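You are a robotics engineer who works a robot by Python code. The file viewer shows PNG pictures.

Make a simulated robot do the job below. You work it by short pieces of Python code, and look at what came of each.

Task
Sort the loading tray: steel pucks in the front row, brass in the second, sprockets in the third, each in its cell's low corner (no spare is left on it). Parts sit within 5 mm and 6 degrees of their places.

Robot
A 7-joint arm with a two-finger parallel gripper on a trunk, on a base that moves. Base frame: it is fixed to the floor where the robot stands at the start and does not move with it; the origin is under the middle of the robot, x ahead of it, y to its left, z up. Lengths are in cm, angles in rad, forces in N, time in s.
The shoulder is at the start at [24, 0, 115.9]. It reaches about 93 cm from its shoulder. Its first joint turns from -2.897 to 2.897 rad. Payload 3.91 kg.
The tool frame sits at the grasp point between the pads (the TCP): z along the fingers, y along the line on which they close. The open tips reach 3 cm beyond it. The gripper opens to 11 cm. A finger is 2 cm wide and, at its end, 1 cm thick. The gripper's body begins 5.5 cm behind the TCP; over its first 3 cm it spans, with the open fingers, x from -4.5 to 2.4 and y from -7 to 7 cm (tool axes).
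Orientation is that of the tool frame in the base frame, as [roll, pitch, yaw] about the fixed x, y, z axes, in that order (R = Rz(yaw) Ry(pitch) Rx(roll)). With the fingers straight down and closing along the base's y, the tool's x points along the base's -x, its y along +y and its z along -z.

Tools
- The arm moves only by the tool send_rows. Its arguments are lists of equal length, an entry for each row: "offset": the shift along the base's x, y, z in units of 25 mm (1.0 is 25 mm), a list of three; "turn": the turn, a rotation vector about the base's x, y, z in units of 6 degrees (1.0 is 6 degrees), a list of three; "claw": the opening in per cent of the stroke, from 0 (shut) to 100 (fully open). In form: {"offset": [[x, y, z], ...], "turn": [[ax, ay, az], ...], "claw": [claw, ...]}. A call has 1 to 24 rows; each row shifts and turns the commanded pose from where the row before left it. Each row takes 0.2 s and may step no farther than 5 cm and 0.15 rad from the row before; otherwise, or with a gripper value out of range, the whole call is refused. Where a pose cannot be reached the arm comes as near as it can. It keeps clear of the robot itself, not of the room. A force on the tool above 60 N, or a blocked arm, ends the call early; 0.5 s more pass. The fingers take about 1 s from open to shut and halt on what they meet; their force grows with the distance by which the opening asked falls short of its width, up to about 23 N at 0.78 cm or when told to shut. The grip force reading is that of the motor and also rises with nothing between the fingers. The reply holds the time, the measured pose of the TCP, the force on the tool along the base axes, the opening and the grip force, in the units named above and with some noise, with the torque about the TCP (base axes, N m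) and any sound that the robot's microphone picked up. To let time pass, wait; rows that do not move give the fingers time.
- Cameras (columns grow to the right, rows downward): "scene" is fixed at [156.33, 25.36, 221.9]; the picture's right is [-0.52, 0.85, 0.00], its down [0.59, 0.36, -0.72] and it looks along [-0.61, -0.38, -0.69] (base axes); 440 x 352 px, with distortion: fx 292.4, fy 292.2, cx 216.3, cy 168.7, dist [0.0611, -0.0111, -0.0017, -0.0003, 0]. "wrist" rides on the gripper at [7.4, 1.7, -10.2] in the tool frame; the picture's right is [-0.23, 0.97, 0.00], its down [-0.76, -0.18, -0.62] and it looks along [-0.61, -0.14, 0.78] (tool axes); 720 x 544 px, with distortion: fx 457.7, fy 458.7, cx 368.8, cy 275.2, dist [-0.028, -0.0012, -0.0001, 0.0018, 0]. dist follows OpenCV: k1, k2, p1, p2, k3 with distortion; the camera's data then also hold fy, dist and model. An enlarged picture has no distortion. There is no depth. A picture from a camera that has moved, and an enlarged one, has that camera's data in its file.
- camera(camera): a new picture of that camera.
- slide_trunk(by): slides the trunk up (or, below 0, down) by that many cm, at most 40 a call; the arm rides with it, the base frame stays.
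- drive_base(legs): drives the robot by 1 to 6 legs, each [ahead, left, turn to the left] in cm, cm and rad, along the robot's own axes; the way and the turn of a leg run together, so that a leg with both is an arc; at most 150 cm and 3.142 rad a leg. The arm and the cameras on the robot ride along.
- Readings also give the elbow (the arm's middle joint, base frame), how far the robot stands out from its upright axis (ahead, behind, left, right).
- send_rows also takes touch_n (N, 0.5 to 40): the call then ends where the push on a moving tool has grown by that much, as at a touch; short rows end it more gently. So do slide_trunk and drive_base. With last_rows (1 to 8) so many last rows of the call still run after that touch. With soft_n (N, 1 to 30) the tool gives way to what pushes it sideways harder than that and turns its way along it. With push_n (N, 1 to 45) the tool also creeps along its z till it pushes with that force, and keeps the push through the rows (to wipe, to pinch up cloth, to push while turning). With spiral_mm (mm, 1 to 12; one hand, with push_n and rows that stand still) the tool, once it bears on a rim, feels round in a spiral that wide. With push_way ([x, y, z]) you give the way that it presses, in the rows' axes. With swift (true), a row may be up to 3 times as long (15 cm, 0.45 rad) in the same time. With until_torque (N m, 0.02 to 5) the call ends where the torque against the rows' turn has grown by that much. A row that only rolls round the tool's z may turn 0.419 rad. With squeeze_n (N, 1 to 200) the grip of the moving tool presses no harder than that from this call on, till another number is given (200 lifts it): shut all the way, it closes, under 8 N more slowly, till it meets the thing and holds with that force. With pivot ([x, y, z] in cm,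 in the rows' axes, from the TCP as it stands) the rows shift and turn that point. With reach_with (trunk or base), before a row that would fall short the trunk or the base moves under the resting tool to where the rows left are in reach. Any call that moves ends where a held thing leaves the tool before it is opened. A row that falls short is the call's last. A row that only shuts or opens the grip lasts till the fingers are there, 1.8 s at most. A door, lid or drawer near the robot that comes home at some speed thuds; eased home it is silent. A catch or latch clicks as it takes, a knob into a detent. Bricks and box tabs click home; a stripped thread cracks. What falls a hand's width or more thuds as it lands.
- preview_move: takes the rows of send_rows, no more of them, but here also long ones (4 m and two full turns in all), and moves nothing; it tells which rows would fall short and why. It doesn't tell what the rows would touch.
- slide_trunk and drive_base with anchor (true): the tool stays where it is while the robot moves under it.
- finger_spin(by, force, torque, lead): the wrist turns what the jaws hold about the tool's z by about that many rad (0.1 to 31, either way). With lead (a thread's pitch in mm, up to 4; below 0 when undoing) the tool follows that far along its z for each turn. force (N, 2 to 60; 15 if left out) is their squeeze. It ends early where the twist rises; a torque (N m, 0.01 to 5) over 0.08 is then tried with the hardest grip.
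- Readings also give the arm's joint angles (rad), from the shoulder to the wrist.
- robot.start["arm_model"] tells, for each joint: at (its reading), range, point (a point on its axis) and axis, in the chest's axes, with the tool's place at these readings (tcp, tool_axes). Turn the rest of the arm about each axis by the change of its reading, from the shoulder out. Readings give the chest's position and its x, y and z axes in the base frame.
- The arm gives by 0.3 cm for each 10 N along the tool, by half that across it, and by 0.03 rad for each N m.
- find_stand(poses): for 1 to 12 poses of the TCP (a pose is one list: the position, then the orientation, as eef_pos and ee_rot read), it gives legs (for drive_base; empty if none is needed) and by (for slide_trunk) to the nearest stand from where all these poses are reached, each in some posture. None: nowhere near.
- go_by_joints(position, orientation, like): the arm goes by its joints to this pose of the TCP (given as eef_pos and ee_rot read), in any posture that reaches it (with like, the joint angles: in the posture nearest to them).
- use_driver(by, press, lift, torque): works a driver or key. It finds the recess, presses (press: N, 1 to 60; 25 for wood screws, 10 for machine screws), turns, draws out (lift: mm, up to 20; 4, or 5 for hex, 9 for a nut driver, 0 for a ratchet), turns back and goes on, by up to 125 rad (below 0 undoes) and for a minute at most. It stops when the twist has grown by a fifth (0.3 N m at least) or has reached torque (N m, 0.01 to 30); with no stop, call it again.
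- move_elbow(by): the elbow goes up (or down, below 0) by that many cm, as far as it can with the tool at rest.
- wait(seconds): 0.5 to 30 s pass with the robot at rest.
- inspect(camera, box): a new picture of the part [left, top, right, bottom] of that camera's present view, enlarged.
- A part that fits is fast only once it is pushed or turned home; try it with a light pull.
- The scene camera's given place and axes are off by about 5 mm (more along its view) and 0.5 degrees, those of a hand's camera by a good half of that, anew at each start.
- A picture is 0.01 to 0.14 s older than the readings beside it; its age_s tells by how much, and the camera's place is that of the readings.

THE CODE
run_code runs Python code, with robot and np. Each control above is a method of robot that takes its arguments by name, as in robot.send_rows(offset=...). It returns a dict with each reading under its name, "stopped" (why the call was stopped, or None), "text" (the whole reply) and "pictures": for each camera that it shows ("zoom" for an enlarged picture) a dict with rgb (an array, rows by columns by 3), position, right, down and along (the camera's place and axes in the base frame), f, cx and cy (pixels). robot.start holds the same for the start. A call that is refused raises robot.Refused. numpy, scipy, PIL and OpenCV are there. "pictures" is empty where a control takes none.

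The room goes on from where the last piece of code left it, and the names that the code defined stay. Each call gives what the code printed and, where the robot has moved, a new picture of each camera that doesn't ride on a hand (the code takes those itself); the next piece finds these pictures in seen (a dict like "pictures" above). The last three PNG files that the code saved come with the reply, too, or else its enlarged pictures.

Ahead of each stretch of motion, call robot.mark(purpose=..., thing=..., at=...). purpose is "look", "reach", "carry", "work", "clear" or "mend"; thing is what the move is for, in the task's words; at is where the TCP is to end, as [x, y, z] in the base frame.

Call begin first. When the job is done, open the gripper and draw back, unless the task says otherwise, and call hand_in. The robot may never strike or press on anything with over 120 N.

Request:
begin()

```text
The code runs in /workdir/runs/start0.
t: 0.0
eef_pos: [45.86, -21.48, 122.91]
ee_rot: [-3.141, 0.003, -3.141]
ft_force: [0.1, 0.0, 0.4]
ft_torque: [0.0, 0.02, 0.0]
finger_gap: 11.02
grasp_force: 0.0
joint angles: [-0.527, 2.058, 0.962, 2.129, 0.829, 1.752, 1.312]
elbow: [51.98, 13.31, 134.51]
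trunk travel left (down, up): [-67.4, 0.9]
robot x, y, heading: [0.05, -0.0, 0.005]
stands out: [59.6, 34.0, 34.0, 34.0]
chest position: [13.98, 0.05, 115.85]
chest axes: [[1.0, 0.0, 0.0], [0.0, 1.0, 0.0], [0.0, 0.0, 1.0]]
at 0 s; pictures: scene
```

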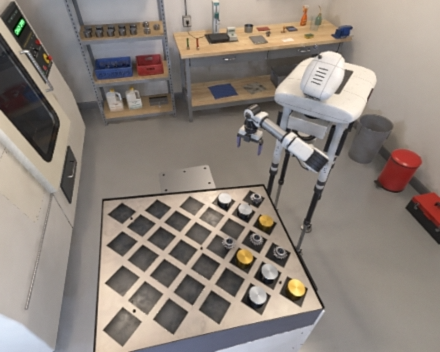

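```python
import cv2
from PIL import Image
print(robot.start.keys())
print(robot.start['arm_model'])
for k,v in robot.start['pictures'].items():
    print(k,{a:b for a,b in v.items() if a!='rgb'})
z1=robot.inspect(camera='scene',box=[85,160,335,352])
z2=robot.inspect(camera='scene',box=[200,180,320,315])
w=robot.camera(camera='wrist')
for n,r in [('z1',z1),('z2',z2),('w0',w)]:
    for k,v in r['pictures'].items():
        print(n,k,v['rgb'].shape,{a:b for a,b in v.items() if a!='rgb'})
        Image.fromarray(v['rgb']).save(n+'.png')
```

```text
dict_keys(['stopped', 'text', 't', 'eef_pos', 'ee_rot', 'ft_force', 'ft_torque', 'finger_gap', 'grasp_force', 'joint angles', 'elbow', 'trunk travel left (down, up)', 'robot x, y, heading', 'stands out', 'chest position', 'chest axes', 'pictures', 'arm_model'])
{'at': [-0.52674, 2.05739, 0.96203, 2.12913, 0.82886, 1.75266, 1.31301], 'range': [[-2.86234, 2.86234], [-1.15192, 2.16421], [-2.56563, 2.56563], [0.03491, 2.56563], [-2.86234, 2.86234], [-2.00713, 2.00713], [-3.00197, 3.00197]], 'point': [[10.0, 0.0, 10.0], [10.0, 0.0, 0.0], [18.25, 4.8, 5.05], [38.15, 13.02, 18.62], [37.88, 1.82, 23.05], [31.73, -21.46, 27.48], [31.73, -21.46, 20.48]], 'axis': [[0.0, 0.0, -1.0], [0.5028, -0.8644, 0.0], [0.7641, 0.4444, 0.4677], [0.6192, -0.3015, -0.7251], [-0.2511, -0.9509, 0.181], [0.9669, -0.2553, -0.0002], [-0.0002, -0.0002, -1.0]], 'slides': [False, False, False, False, False, False, False], 'tcp': [31.73, -21.46, 6.98], 'tool_axes': [[-1.0, 0.0004, 0.0002], [0.0004, 1.0, -0.0002], [-0.0002, -0.0002, -1.0]]}
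scene {'position': array([156.33,  25.36, 221.9 ]), 'right': array([-0.5242,  0.8516,  0.    ]), 'down': array([ 0.5914,  0.3641, -0.7195]), 'along': array([-0.6127, -0.3772, -0.6945]), 'f': 292.4, 'cx': 216.3, 'cy': 168.7, 'fy': 292.2, 'dist': array([ 0.0611, -0.0111, -0.0017, -0.0003,  0.    ]), 'model': 'radial', 'age_s': 0.032}
wrist {'position': array([ 38.33, -19.68, 133.06]), 'right': array([0.2275, 0.9737, 0.0011]), 'down': array([ 0.7616, -0.1786,  0.6231]), 'along': array([ 0.6069, -0.141 , -0.7822]), 'f': 457.7, 'cx': 368.8, 'cy': 275.2, 'fy': 458.7, 'dist': array([-0.028 , -0.0012, -0.0001,  0.0018,  0.    ]), 'model': 'radial', 'age_s': 0.024}
z1 zoom (351, 440, 3) {'position': array([156.33,  25.36, 221.9 ]), 'right': array([-0.5242,  0.8516,  0.    ]), 'down': array([ 0.5914,  0.3641, -0.7195]), 'along': array([-0.6127, -0.3772, -0.6945]), 'f': 520.2, 'cx': 230.7, 'cy': 28.7, 'age_s': 0.032}
z2 zoom (351, 440, 3) {'position': array([156.33,  25.36, 221.9 ]), 'right': array([-0.5242,  0.8516,  0.    ]), 'down': array([ 0.5914,  0.3641, -0.7195]), 'along': array([-0.6127, -0.3772, -0.6945]), 'f': 768.6, 'cx': 105.9, 'cy': -29.8, 'age_s': 0.032}
w0 wrist (544, 720, 3) {'position': array([ 38.33, -19.68, 133.06]), 'right': array([0.2275, 0.9737, 0.0011]), 'down': array([ 0.7616, -0.1786,  0.6231]), 'along': array([ 0.6069, -0.141 , -0.7822]), 'f': 457.7, 'cx': 368.8, 'cy': 275.2, 'fy': 458.7, 'dist': array([-0.028 , -0.0012, -0.0001,  0.0018,  0.    ]), 'model': 'radial', 'age_s': 0.024}
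at 0 s; pictures: z1.png, z2.png, w0.png
```

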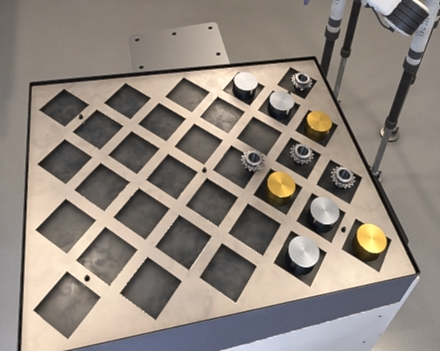

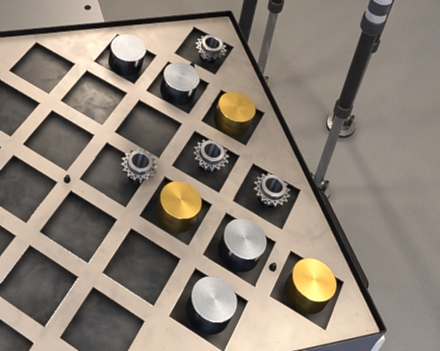

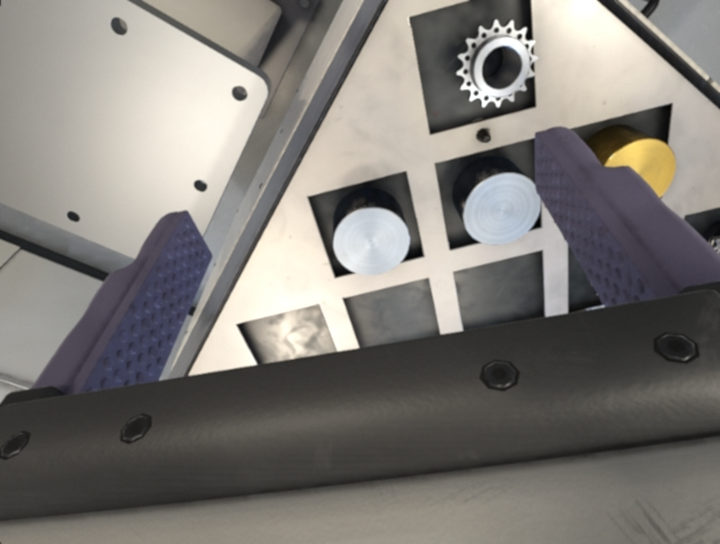

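```python
def up(img,s): return cv2.resize(img,None,fx=s,fy=s,interpolation=cv2.INTER_CUBIC)
Z={}
for n,b in [('a',[208,180,281,238]),('b',[215,215,300,283]),('c',[235,255,325,327])]:
    Z[n]=robot.inspect(camera='scene',box=b)['pictures']['zoom']
    print({a:b for a,b in Z[n].items() if a in('f','cx','cy')},Z[n]['rgb'].shape)
    Image.fromarray(up(Z[n]['rgb'],2.5)).save(n+'.png')
```

```text
{'f': 1767.4, 'cx': 50.1, 'cy': -67.9} (351, 440, 3)
{'f': 1520.5, 'cx': 6.9, 'cy': -240.0} (351, 440, 3)
{'f': 1445.6, 'cx': -91.2, 'cy': -422.1} (351, 440, 3)
at 0 s; pictures: a.png, b.png, c.png
```

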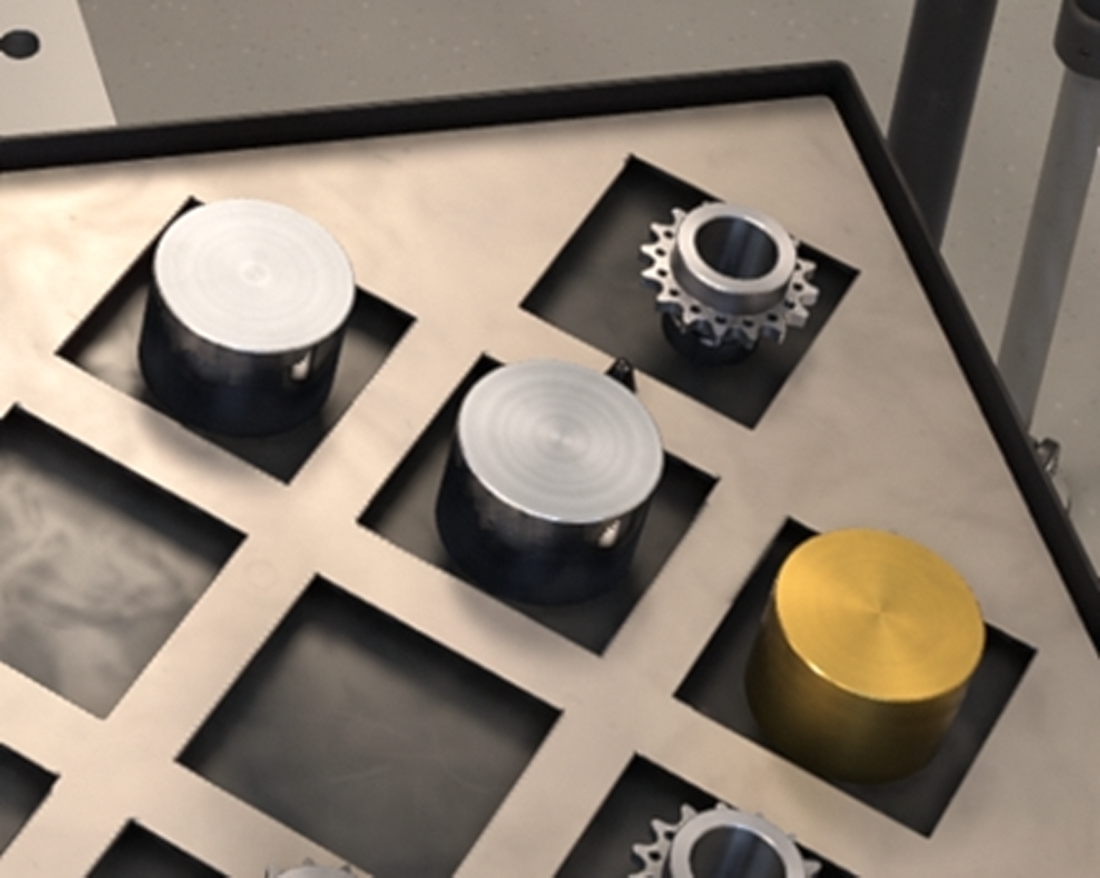

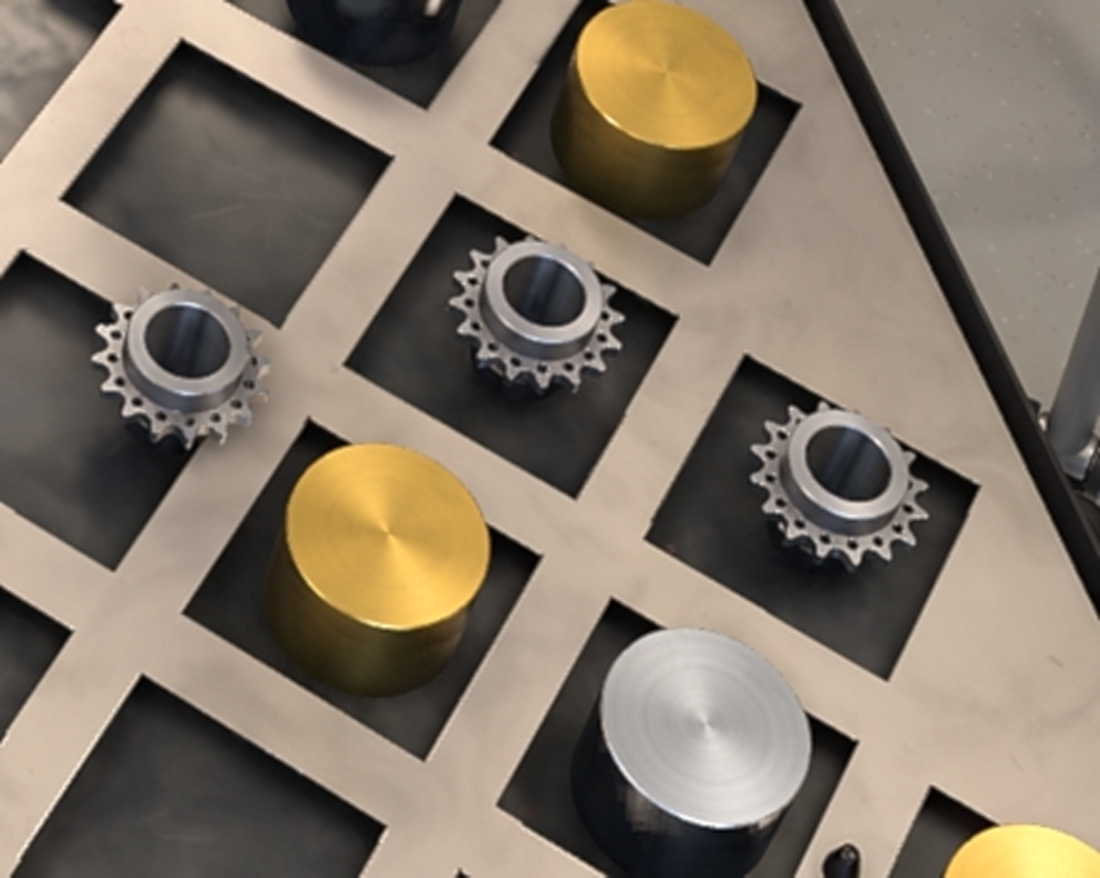

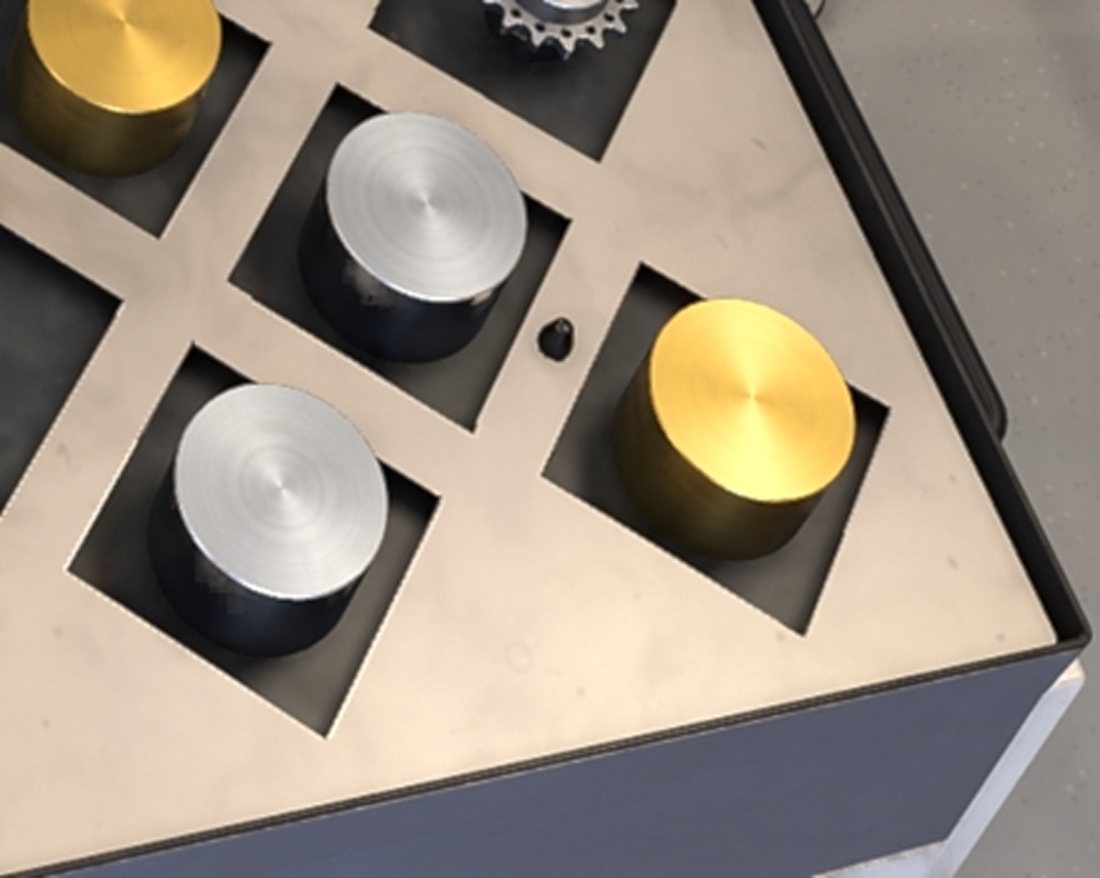

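```python
def mosaic(cam,boxes,F,x0,y0,W,H):
    # pinhole picture with focal F; pixel (u,v) <-> normalised (x0+u/F, y0+v/F)
    acc=np.zeros((H,W,3));wt=np.zeros((H,W))
    for b in boxes:
        p=robot.inspect(camera=cam,box=b)['pictures']['zoom']
        s=F/p['f']
        M=np.array([[s,0,-s*p['cx']-x0*F],[0,s,-s*p['cy']-y0*F]])
        h,w_=p['rgb'].shape[:2]
        m=np.minimum.outer(np.minimum(np.arange(h),h-1-np.arange(h)),np.minimum(np.arange(w_),w_-1-np.arange(w_))).astype(np.float32)
        m=np.clip(m-2,0,20)
        mm=cv2.warpAffine(m,M,(W,H))
        acc+=cv2.warpAffine(p['rgb'].astype(np.float32),M,(W,H),flags=cv2.INTER_CUBIC)*mm[...,None];wt+=mm
    img=np.clip(acc/np.maximum(wt,1e-6)[...,None],0,255).astype(np.uint8)
    return dict(rgb=img,position=p['position'],right=p['right'],down=p['down'],along=p['along'],f=F,cx=-x0*F,cy=-y0*F)
def scene_mosaic(full=False):
    xs=range(88,270,60) if full else (195,255)
    boxes=[[x,y,x+73,y+58] for x in xs for y in (176,216,256,294)]
    if full: return mosaic('scene',boxes,1760,-0.44,0.02,1520,1060)
    return mosaic('scene',boxes,1760,-0.07,0.03,780,940)
S0=scene_mosaic(True)
Image.fromarray(S0['rgb']).save('S0.png')
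W0=mosaic('wrist',[[x,y,x+240,y+181] for x in (220,350,480) for y in (0,110,220)],1373,-0.33,-0.6,1520,1180)
Image.fromarray(W0['rgb']).save('W0.png')
```

```text
at 0 s; pictures: S0.png, W0.png
```

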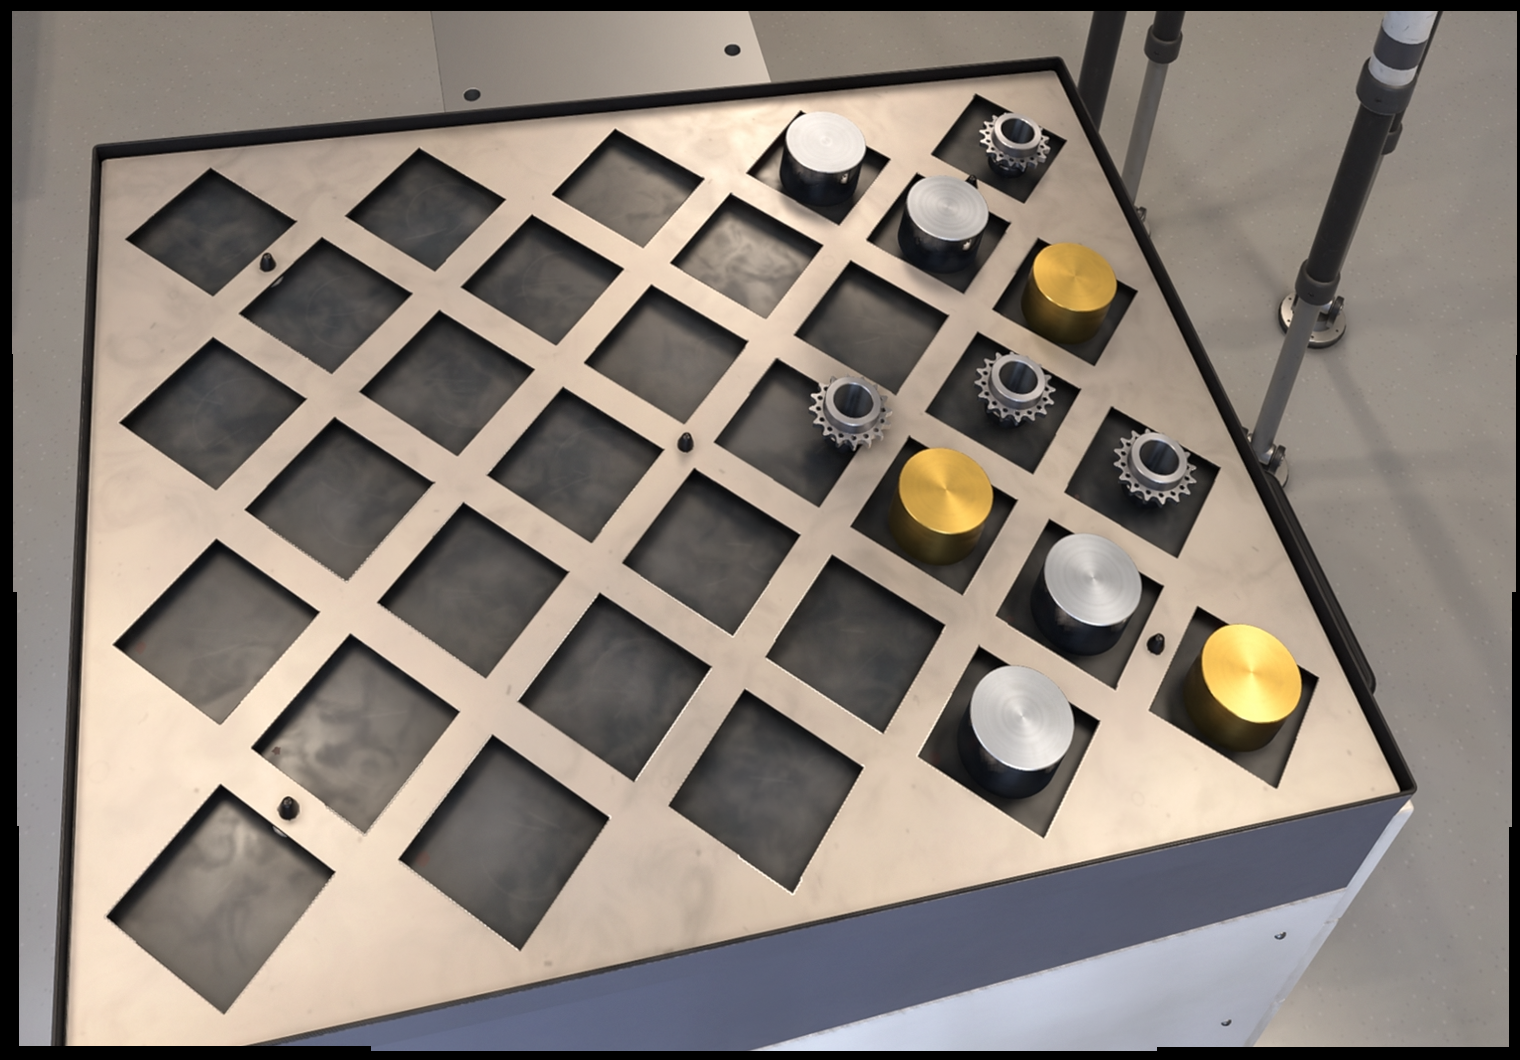

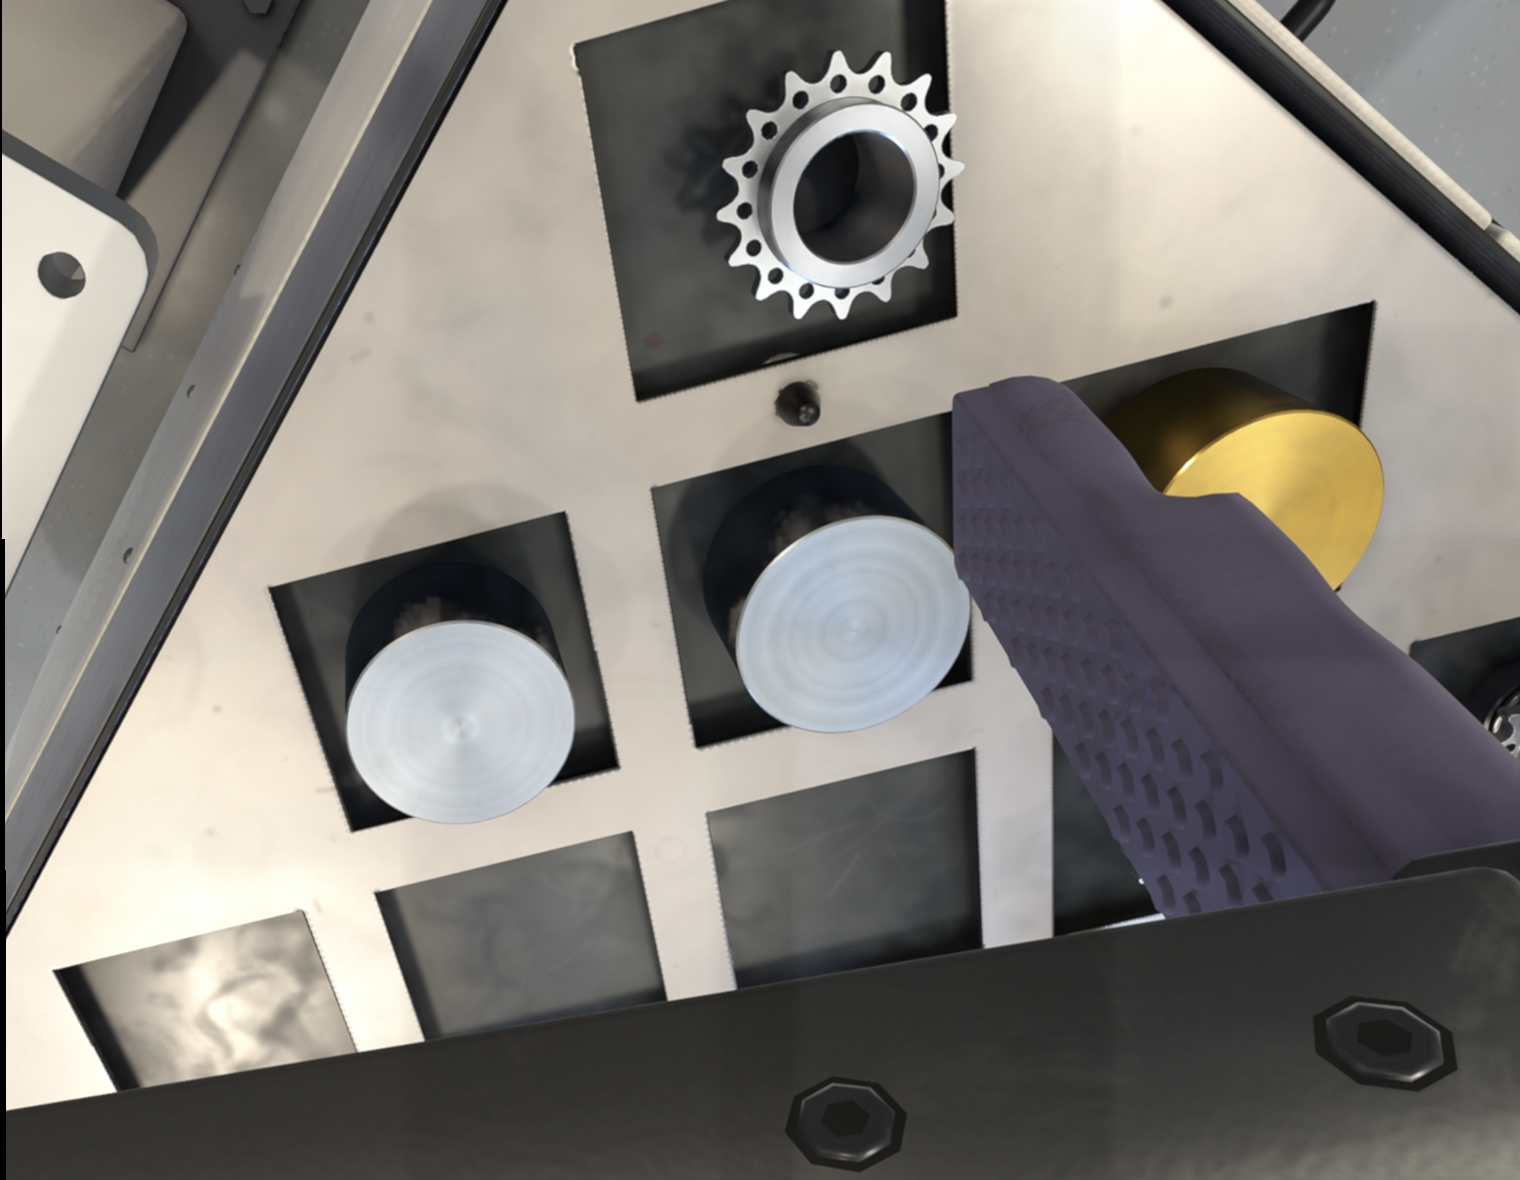

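```python
from scipy.optimize import least_squares
from scipy.spatial.transform import Rotation as Rot
from scipy.ndimage import map_coordinates
np.set_printoptions(precision=3,suppress=True,linewidth=150)
def camR(p):
    R=np.array([p['right'],p['down'],p['along']],float)
    U,_,Vt=np.linalg.svd(R);return U@Vt
def proj(p,X):
    c=(np.asarray(X,float)-p['position'])@camR(p).T
    return np.stack([p['f']*c[...,0]/c[...,2]+p['cx'],p['f']*c[...,1]/c[...,2]+p['cy']],-1)
def ray(p,uv):
    uv=np.asarray(uv,float)
    d=np.stack([(uv[...,0]-p['cx'])/p['f'],(uv[...,1]-p['cy'])/p['f'],np.ones(uv.shape[:-1])],-1)@camR(p)
    return d/np.linalg.norm(d,axis=-1,keepdims=True)
def tri(obs):
    A=np.zeros((3,3));b=np.zeros(3)
    for p,uv in obs:
        d=ray(p,uv);M=np.eye(3)-np.outer(d,d);A+=M;b+=M@p['position']
    X=np.linalg.solve(A,b)
    return X,[np.linalg.norm(np.cross(X-p['position'],ray(p,uv))) for p,uv in obs]
pairs={'00L':((976,94),(574,44)),'00B':((932,153),(638,402)),'00R':((1026,203),(957,316)),
'01F':((1137,292),(1376,301)),'10L':((918,173),(653,487)),'10B':((868,239),(696,748)),'10R':((965,293),(972,679)),
'20L':((802,111),(269,588)),'20F':((890,159),(566,512)),'20B':((747,173),(352,832)),'20R':((840,224),(619,768)),
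'21L':((851,261),(707,813)),'21F':((949,316),(976,748)),'30L':((731,194),(376,892)),'30F':((823,245),(634,831)),'40L':((615,129),(53,970)),'40F':((704,181),(303,910)),
'top20':((825,141),(462,728)),'top10':((948,206),(855,629)),'spr':((1017,130),(855,197))}
for k,(a,b) in pairs.items(): print(k,*tri([(S0,a),(W0,b)]))
```

```text
00L [ 45.756 -18.479  90.817] [np.float64(0.5538685000059885), np.float64(0.5538685000059972)]
00B [ 55.62  -18.287  91.808] [np.float64(0.5473403306262887), np.float64(0.5473403306262891)]
00R [55.553 -8.341 90.857] [np.float64(0.47213790113266985), np.float64(0.47213790113266335)]
01F [58.516  4.447 89.802] [np.float64(0.5907427163000188), np.float64(0.5907427163000317)]
10L [ 58.514 -18.241  91.826] [np.float64(0.5606691746508984), np.float64(0.5606691746508911)]
10B [ 68.417 -18.159  92.739] [np.float64(0.5423211409754396), np.float64(0.5423211409754455)]
10R [68.343 -8.214 91.81 ] [np.float64(0.5406108244972572), np.float64(0.5406108244972614)]
20L [ 58.603 -31.106  92.908] [np.float64(0.5387522724808979), np.float64(0.5387522724809019)]
20F [ 58.623 -21.171  92.076] [np.float64(0.6160170617707583), np.float64(0.616017061770765)]
20B [ 68.553 -31.076  93.783] [np.float64(0.5976432441020153), np.float64(0.5976432441020053)]
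20R [ 68.486 -21.034  93.003] [np.float64(0.5834447470294936), np.float64(0.5834447470295016)]
21L [ 71.423 -18.168  92.838] [np.float64(0.5921718254407979), np.float64(0.5921718254408008)]
21F [71.356 -8.18  91.969] [np.float64(0.6143003552132151), np.float64(0.6143003552132175)]
30L [ 71.507 -30.954  93.899] [np.float64(0.5983400125462451), np.float64(0.5983400125462467)]
30F [ 71.438 -21.015  93.143] [np.float64(0.6671980996042011), np.float64(0.6671980996041893)]
40L [ 71.591 -43.965  95.025] [np.float64(0.6111397432930162), np.float64(0.6111397432930056)]
40F [ 71.644 -33.873  94.021] [np.float64(0.5773394296524962), np.float64(0.5773394296524973)]
top20 [ 63.229 -25.747  96.372] [np.float64(0.6459553893007077), np.float64(0.6459553893006993)]
top10 [ 63.054 -12.894  95.343] [np.float64(0.5973096860845044), np.float64(0.5973096860845032)]
spr [ 50.47  -11.969  94.072] [np.float64(0.582581173708634), np.float64(0.5825811737086409)]
at 0 s; pictures: none, as the robot has not moved
```

```python
def gray(p): return cv2.GaussianBlur(p['rgb'].astype(np.float32).mean(2),(0,0),1.0)
cells=[(i,j) for i in range(0,9) for j in range(-5,4) if 0<=i-j<=8 and 0<=i+j<=6]
print(len(cells))
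# tray params: origin(3), rotvec(3), P, S
T=np.array([45.7,-8.4,89.9,-0.086,-0.086,0.0,12.9,10.0])
def t2b(T,q): return T[:3]+np.asarray(q,float)@Rot.from_rotvec(T[3:6]).as_matrix().T
def b2t(T,X): return (np.asarray(X,float)-T[:3])@Rot.from_rotvec(T[3:6]).as_matrix()
CO={'F':(0,0),'L':(0,-1),'B':(1,-1),'R':(1,0)}
def corner(T,c,k): return np.array([c[0]*T[6]+CO[k][0]*T[7],c[1]*T[6]+CO[k][1]*T[7],0])
init={((0,0),'L'):(976,94),((0,0),'F'):(1066,140),((0,0),'R'):(1026,203),((0,0),'B'):(932,153),((3,3),'L'):(1197,606),((3,3),'F'):(1319,678),((3,3),'R'):(1277,788),((3,3),'B'):(1150,711),
((4,-4),'L'):(211,168),((4,-4),'F'):(297,221),((4,-4),'R'):(213,296),((4,-4),'B'):(125,239),((7,-1),'L'):(221,784),((7,-1),'F'):(335,873),((7,-1),'R'):(224,1014),((7,-1),'B'):(106,916)}
def fitpts(p,init,T0):
    def f(x):
        t=np.r_[x[:6],T0[6],x[6]]
        return np.concatenate([proj(p,t2b(t,corner(t,c,k)))-uv for (c,k),uv in init.items()])
    r=least_squares(f,np.r_[T0[:6],T0[7]]);return np.r_[r.x[:6],T0[6],r.x[6]],r.fun
Ts,res=fitpts(S0,init,T);print(Ts,res)
nm={'00':(0,0),'01':(1,1),'10':(1,0),'20':(1,-1),'21':(2,0),'30':(2,-1),'40':(2,-2)}
Tw,res=fitpts(W0,{(nm[k[:2]],k[2]):v[1] for k,v in pairs.items() if k[:2] in nm},T);print(Tw,res)
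EDG=[('F','L'),('L','B'),('B','R'),('R','F')]
def edges(p,T,rng=6,mask=None,n=12,cs=cells,minc=35):
    g=gray(p);H,W=g.shape;out=[]
    ss=np.arange(-rng-4,rng+4.01,0.25)
    for c in cs:
        mid=t2b(T,(corner(T,c,'F')+corner(T,c,'B'))/2)
        if (mid-p['position'])@p['along']<8: continue
        cen=proj(p,mid)
        for e in EDG:
            A,B=[t2b(T,corner(T,c,k)) for k in e]
            d=proj(p,B)-proj(p,A);d/=np.linalg.norm(d);nn=np.array([-d[1],d[0]])
            if nn@(proj(p,A)-cen)<0: nn=-nn
            for t in np.linspace(.07,.93,n):
                u=proj(p,A+(B-A)*t)
                m=rng+10
                if not(m<u[0]<W-m and m<u[1]<H-m): continue
                if mask is not None and mask[int(u[1]),int(u[0])]: continue
                pr=np.mean([map_coordinates(g,((u+d*k)[None]+ss[:,None]*nn).T[::-1],order=1) for k in(-3,-1.5,0,1.5,3)],0)
                gr=np.gradient(pr);k=16+np.argmax(gr[16:-16])
                if pr[k+14]-pr[k-14]<minc or pr[k+14]<120 or pr.min()<1: continue
                ww=np.clip(gr[k-10:k+11],0,None);s=(ww*ss[k-10:k+11]).sum()/ww.sum()
                out.append((c,e,u+s*nn))
    return out
def pack(E):
    return (np.array([e[0] for e in E],float),np.array([CO[e[1][0]] for e in E],float),np.array([CO[e[1][1]] for e in E],float),np.array([e[2] for e in E]))
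def eres(p,T,PE):
    c,a,b,u=PE;z=np.zeros((len(c),1))
    A=proj(p,t2b(T,np.c_[c*T[6]+a*T[7],z]));B=proj(p,t2b(T,np.c_[c*T[6]+b*T[7],z]))
    d=B-A;d/=np.linalg.norm(d,axis=1,keepdims=True)
    return d[:,0]*(u-A)[:,1]-d[:,1]*(u-A)[:,0]
def fitT(p,PE,T0,freeS=True):
    r=least_squares(lambda x:eres(p,np.r_[x[:6],T0[6],x[6] if freeS else T0[7]],PE),np.r_[T0[:6],T0[7]],loss='cauchy',f_scale=0.7)
    return np.r_[r.x[:6],T0[6],r.x[6] if freeS else T0[7]],r.fun
ES=pack(edges(S0,Ts));Ts,res=fitT(S0,ES,Ts);print(Ts,len(res),np.median(abs(res)),res.std())
EW=pack(edges(W0,Tw));Tw,res=fitT(W0,EW,Tw);print(Tw,len(res),np.median(abs(res)),res.std())
for t in(Ts,Tw):
    n=Rot.from_rotvec(t[3:6]).as_matrix()[:,2];print(n,np.degrees(np.arccos(n[2])))
```

```text
32
[45.915 -8.945 89.979 -0.094 -0.085  0.004 12.9    9.997] [ 1.136 -0.42   1.399 -0.164 -1.56   0.414 -0.628  1.142  0.888  0.141 -0.143 -0.614 -0.668  0.279  0.15  -0.272 -0.106 -0.468 -0.395 -0.101 -0.073
  0.255  0.11  -0.065 -0.366  0.328 -0.172 -1.139  0.257 -0.243  0.277  1.029]
[45.542 -7.92  89.693 -0.086 -0.082  0.01  12.9   10.029] [ 1.384 -0.458 -1.005 -0.193  0.585  0.706 -0.251 -1.157 -1.133  1.285  0.564  0.195  0.597  1.581  0.177 -0.093 -0.76  -1.165  1.765  0.163  0.109
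 -0.832  0.624 -0.488 -0.624 -0.058 -1.242  0.785 -1.552 -0.359  1.198  0.09  -0.619  0.239]
[45.919 -9.004 89.903 -0.093 -0.087  0.004 12.9   10.045] 1462 0.25093209112138126 0.5328724142065573
[45.52  -7.913 89.724 -0.087 -0.08   0.009 12.9   10.068] 242 0.26549837976933777 0.6363786281419269
[-0.087  0.093  0.992] 7.320254396123848
[-0.081  0.087  0.993] 6.802236056657947
at 0 s; pictures: none, as the robot has not moved
```

```python
def corr(p,d):
    # camera with mount error d = (shift in camera axes, rotvec in camera axes)
    R=camR(p);q=dict(p);q['position']=p['position']+d[:3]@R
    R2=Rot.from_rotvec(d[3:6]).as_matrix().T@R
    q['right'],q['down'],q['along']=R2;return q
WV=[(W0,EW)]
def BA(T0,ds=np.zeros(6),dw=np.zeros(6)):
    nv=len(WV)
    def f(x):
        t=x[:8];ds=x[8:14];dw=x[14:20]
        rob=lambda r:np.sign(r)*np.sqrt(np.log1p(r*r))
        o=[rob(eres(corr(S0,ds),t,ES)/0.7)*0.7,ds[:3]/[.4,.4,.7],ds[3:]/0.007,dw[:3]/.25,dw[3:]/0.004]
        for k,(p,E) in enumerate(WV):
            dv=x[20+6*k:26+6*k]
            o+=[rob(eres(corr(p,dw+dv),t,E)/(0.8*p['f']/1373))*0.7,dv[:3]/0.03,dv[3:]/0.0015]
        return np.concatenate(o)
    r=least_squares(f,np.r_[T0,ds,dw,np.zeros(6*nv)],x_scale='jac')
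    sd=np.sqrt(np.diag(np.linalg.inv(r.jac.T@r.jac)))
    return r.x[:8],r.x[8:14],r.x[14:20],r.x[20:].reshape(-1,6),sd[:8]
T,ds,dw,dv,sd=BA(Tw);print(T,ds,dw,dv,sd,sep='\n')
Sc=corr(S0,ds);Wc=corr(W0,dw+dv[0])
for k in('top20','top10','spr'):
    X,e=tri([(Sc,pairs[k][0]),(Wc,pairs[k][1])]);print(k,b2t(T,X),e)
def onplane(p,uv,h,T_=None):
    T_=T if T_ is None else T_
    o=b2t(T_,p['position']);d=ray(p,uv)@Rot.from_rotvec(T_[3:6]).as_matrix()
    return o+d*((h-o[2])/d[...,2])[...,None]
for uv in[(1055,71),(1400,790),(103,160)]: print(t2b(T,onplane(Sc,uv,0)))
Image.fromarray(up(S0['rgb'][330:600,700:1240],3)).save('a.png')
Image.fromarray(up(S0['rgb'][70:380,730:1160],3.5)).save('b.png')
z=mosaic('scene',[[x,y,x+110,y+88] for x in (230,300) for y in (40,110,180,250)],1170,0.04,-0.44,750,1200)
Image.fromarray(z['rgb']).save('c.png')
```

```text
[45.704 -8.014 89.902 -0.087 -0.084  0.005 12.889 10.043]
[ 0.145  0.249  0.044 -0.001  0.004 -0.006]
[-0.085  0.043 -0.061 -0.004 -0.001  0.003]
[[-0.001  0.001 -0.001 -0.001 -0.     0.   ]]
[0.286 0.297 0.344 0.003 0.003 0.003 0.061 0.048]
top20 [ 17.837 -17.823   3.523] [np.float64(0.04487551067575334), np.float64(0.04487551067575974)]
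top10 [17.761 -4.919  3.572] [np.float64(0.009313009419885982), np.float64(0.009313009419887063)]
spr [ 5.081 -3.841  3.351] [np.float64(0.02942841387026933), np.float64(0.029428413870281153)]
[ 37.753 -12.98   89.658]
[88.986 38.727 89.517]
[102.116 -76.665 100.646]
at 0 s; pictures: a.png, b.png, c.png
```

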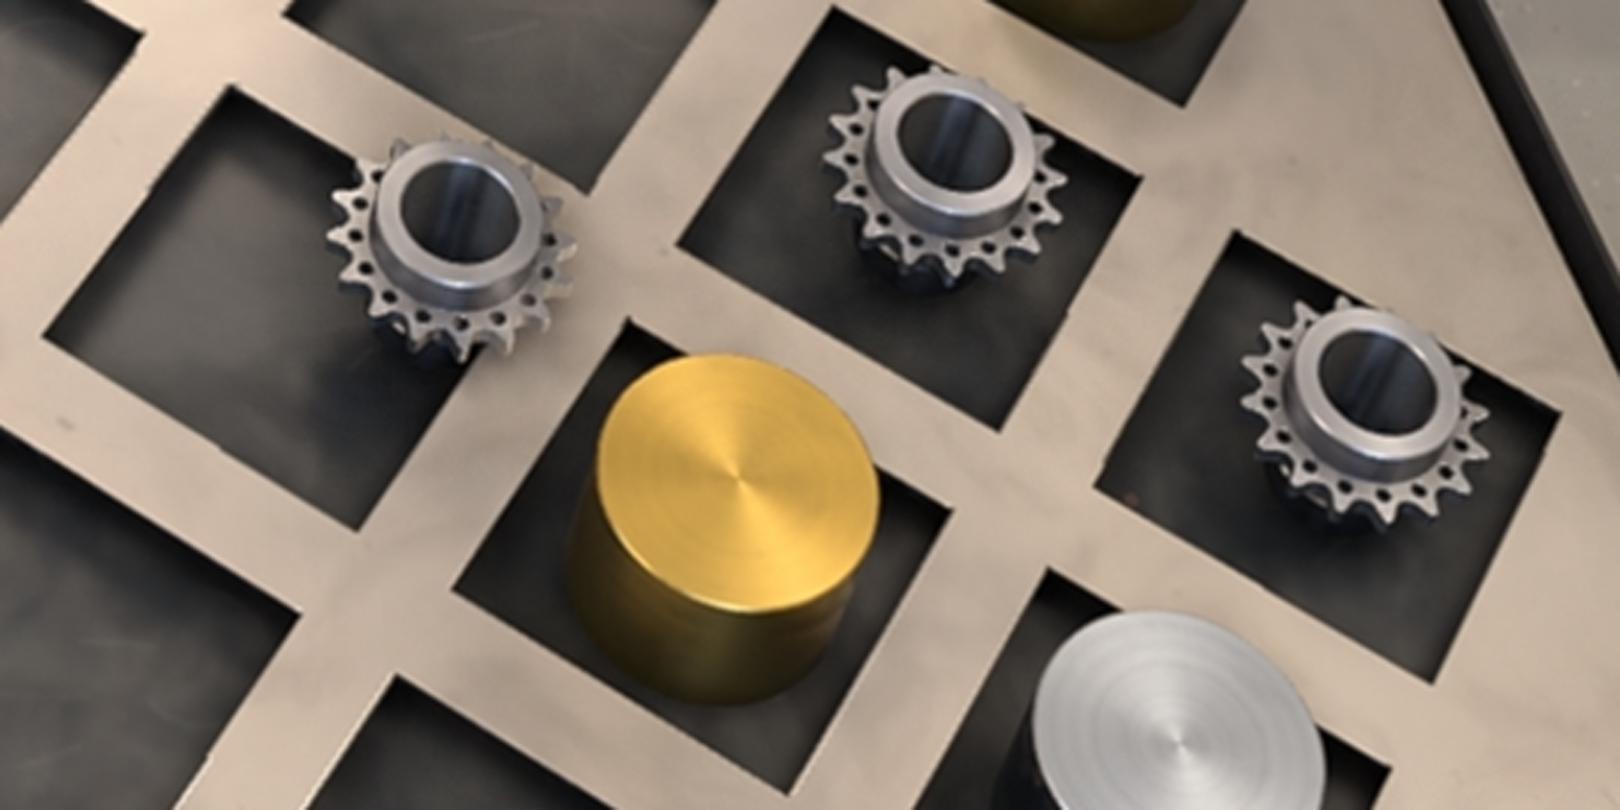

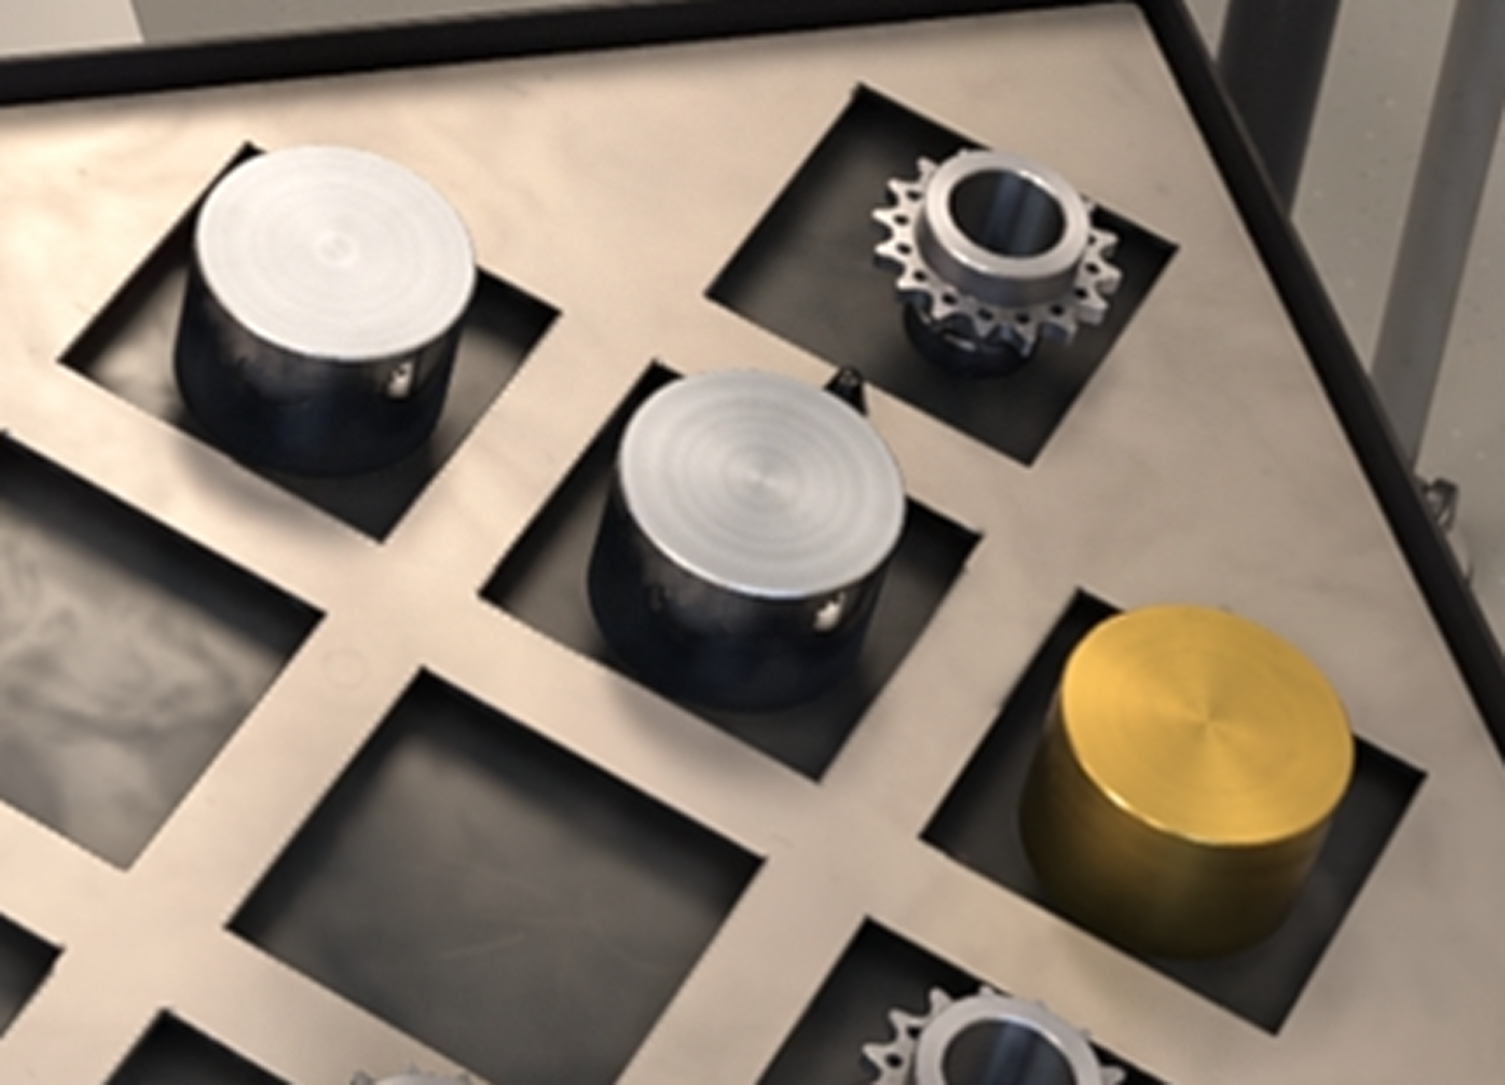

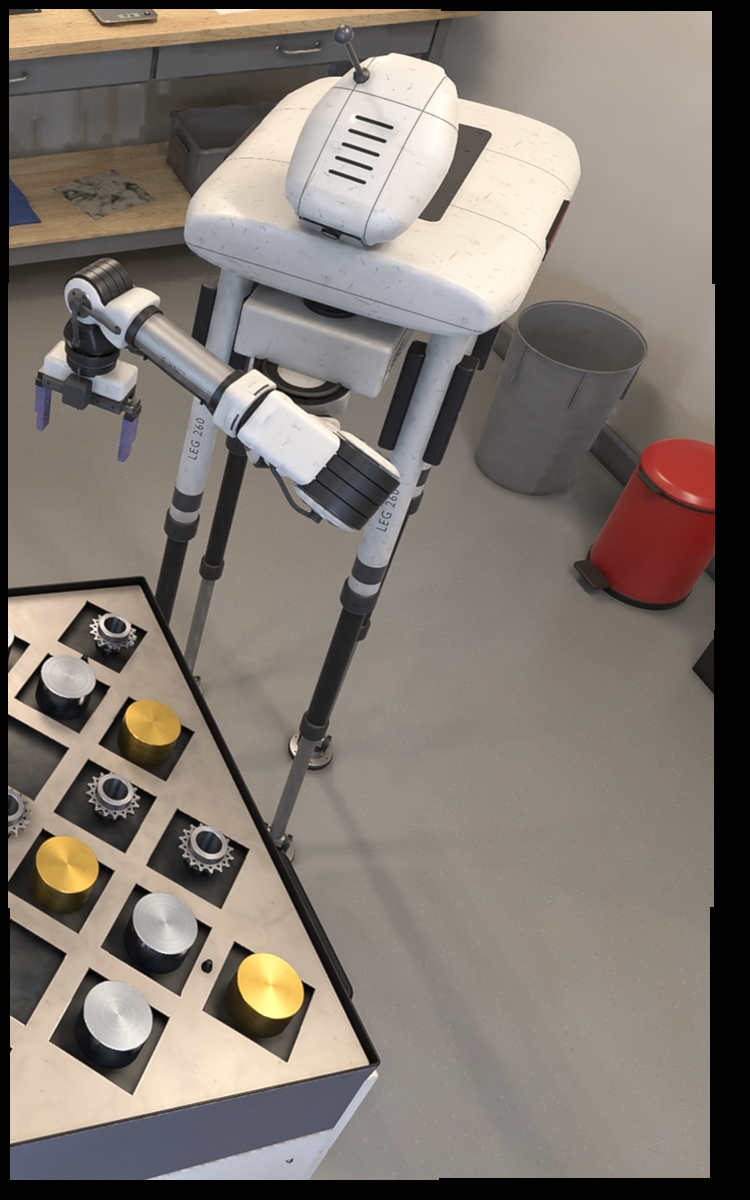

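```python
def circ(c,r,h,n=72):
    a=np.linspace(0,2*np.pi,n,endpoint=False);return np.c_[c[0]+r*np.cos(a),c[1]+r*np.sin(a),np.full(n,h)]
def ringpts(p,c,r,h,sign,rng=0.35,T_=None,mask=None):
    T_=T if T_ is None else T_
    im=cv2.GaussianBlur(p['rgb'].astype(np.float32),(0,0),1.0);out=[];H,W=im.shape[:2]
    rs=np.linspace(r-rng,r+rng,61)
    for a in np.linspace(0,2*np.pi,72,endpoint=False):
        uv=proj(p,t2b(T_,np.c_[c[0]+rs*np.cos(a),c[1]+rs*np.sin(a),np.full(61,h)]))
        if uv.min()<3 or uv[:,0].max()>W-4 or uv[:,1].max()>H-4: continue
        if mask is not None and mask[uv[:,1].astype(int),uv[:,0].astype(int)].any(): continue
        pr=np.array([map_coordinates(im[...,k],uv.T[::-1],order=1) for k in range(3)]);g=np.gradient(pr,axis=1)
        g=np.linalg.norm(g,axis=0) if sign==0 else sign*g.sum(0)
        k=np.argmax(g)
        if 1<k<59: out.append(uv[k])
    return np.array(out)
def fitring(p,c,r,h,sign,T_=None,rng=0.35,mask=None,fixr=False):
    for it in range(2):
        uv=ringpts(p,c,r,h,sign,rng if it==0 else 0.2,T_,mask);q=onplane(p,uv,h,T_)[:,:2]
        s=least_squares(lambda x:np.r_[np.linalg.norm(q-x[:2],axis=1)-(r if fixr else x[2]),1e-3*(x[2]-r)],np.r_[c[:2],r],loss='cauchy',f_scale=0.03)
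        c,r=s.x[:2],s.x[2]
    return c,r,np.median(abs(s.fun))
HP,HK=3.55,3.35
px={'K1':((0,0),(1017,130)),'B1':((1,1),(1075,277)),'K2':((2,2),(1159,457)),'B2':((3,3),(1251,673)),'S1':((1,0),(948,206)),'K3':((2,1),(1018,377)),'S2':((3,2),(1093,579)),'S3':((1,-1),(825,141)),'B3':((3,1),(946,490)),'S4':((4,2),(1022,716)),'K4':((3,0),(853,400))}
parts={}
for k,(c,uv) in px.items():
    h,r,sg=(HK,1.55,1) if k[0]=='K' else (HP,3.5,0)
    q=onplane(Sc,uv,h);cc,rr,e=fitring(Sc,q,r,h,sg);parts[k]=cc
    print(k,c,cc,cc-np.array(c)*T[6],round(rr,3),round(e,3),t2b(T,np.r_[cc,h]))
print(fitring(Wc,parts['K1'],1.55,HK,1),fitring(Wc,parts['K1'],2.1,HK,-1),fitring(Wc,parts['S1'],3.5,HP,0),fitring(Wc,parts['S3'],3.5,HP,0))
def draw(p,items,crop=None,s=1,T_=None):
    T_=T if T_ is None else T_
    img=p['rgb'];o=np.zeros(2)
    if crop: img=img[crop[1]:crop[3],crop[0]:crop[2]];o=np.array(crop[:2])
    img=(255*(up(img,s)/255.)**0.6).astype(np.uint8)
    for q,col in items:
        for u in (proj(p,t2b(T_,q))-o+.5)*s-.5: cv2.circle(img,tuple(int(round(v)) for v in u),1,col,-1)
    return img
it=[]
for k,c in parts.items():
    if k[0]=='K': it+=[(circ(c,2.15,HK),(255,0,0)),(circ(c,3.25,2.1),(0,255,0)),(circ(c,2.15,-1.3),(0,255,255))]
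    else: it+=[(circ(c,3.5,HP),(255,0,0)),(circ(c,3.5,-1.3),(0,255,255))]
Image.fromarray(draw(Sc,it,(730,70,1240,600),3)).save('a.png')
Image.fromarray(draw(Wc,it,(250,0,1050,850),1.6)).save('b.png')
```

```text
K1 (0, 0) [ 5.155 -3.817] [ 5.155 -3.817] 1.6 0.031 [ 50.565 -11.482  93.99 ]
B1 (1, 1) [17.977  7.853] [ 5.088 -5.035] 3.744 0.016 [63.304  0.279 94.251]
K2 (2, 2) [30.54  21.095] [ 4.762 -4.682] 1.623 0.023 [75.814 13.568 93.958]
B2 (3, 3) [43.68 33.73] [ 5.014 -4.936] 3.714 0.019 [88.869 26.292 94.162]
S1 (1, 0) [17.924 -4.954] [ 5.035 -4.954] 3.75 0.027 [ 63.274 -12.481  95.356]
K3 (2, 1) [30.492  8.244] [ 4.715 -4.645] 1.616 0.027 [75.791  0.765 95.067]
S2 (3, 2) [43.716 20.806] [ 5.05  -4.972] 3.745 0.028 [88.928 13.417 95.285]
S3 (1, -1) [ 17.893 -17.807] [ 5.004 -4.918] 3.731 0.026 [ 63.267 -25.286  96.467]
B3 (3, 1) [43.61   8.023] [ 4.943 -4.866] 3.735 0.033 [88.845  0.681 96.383]
S4 (4, 2) [56.586 20.825] [ 5.031 -4.953] 3.717 0.017 [101.752  13.553  96.361]
K4 (3, 0) [40.713 -1.988] [ 2.047 -1.988] 1.614 0.028 [85.994 -9.336 96.809]
(array([ 5.106, -3.864]), np.float64(1.635326982932601), np.float64(0.011417064511221042)) (array([ 5.105, -3.832]), np.float64(2.2569108905960404), np.float64(0.014296932985758515)) (array([17.727, -4.987]), np.float64(3.7391492189306805), np.float64(0.01115781743503308)) (array([ 17.722, -17.806]), np.float64(3.7368400044814165), np.float64(0.017135923430318112))
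at 0 s; pictures: a.png, b.png
```

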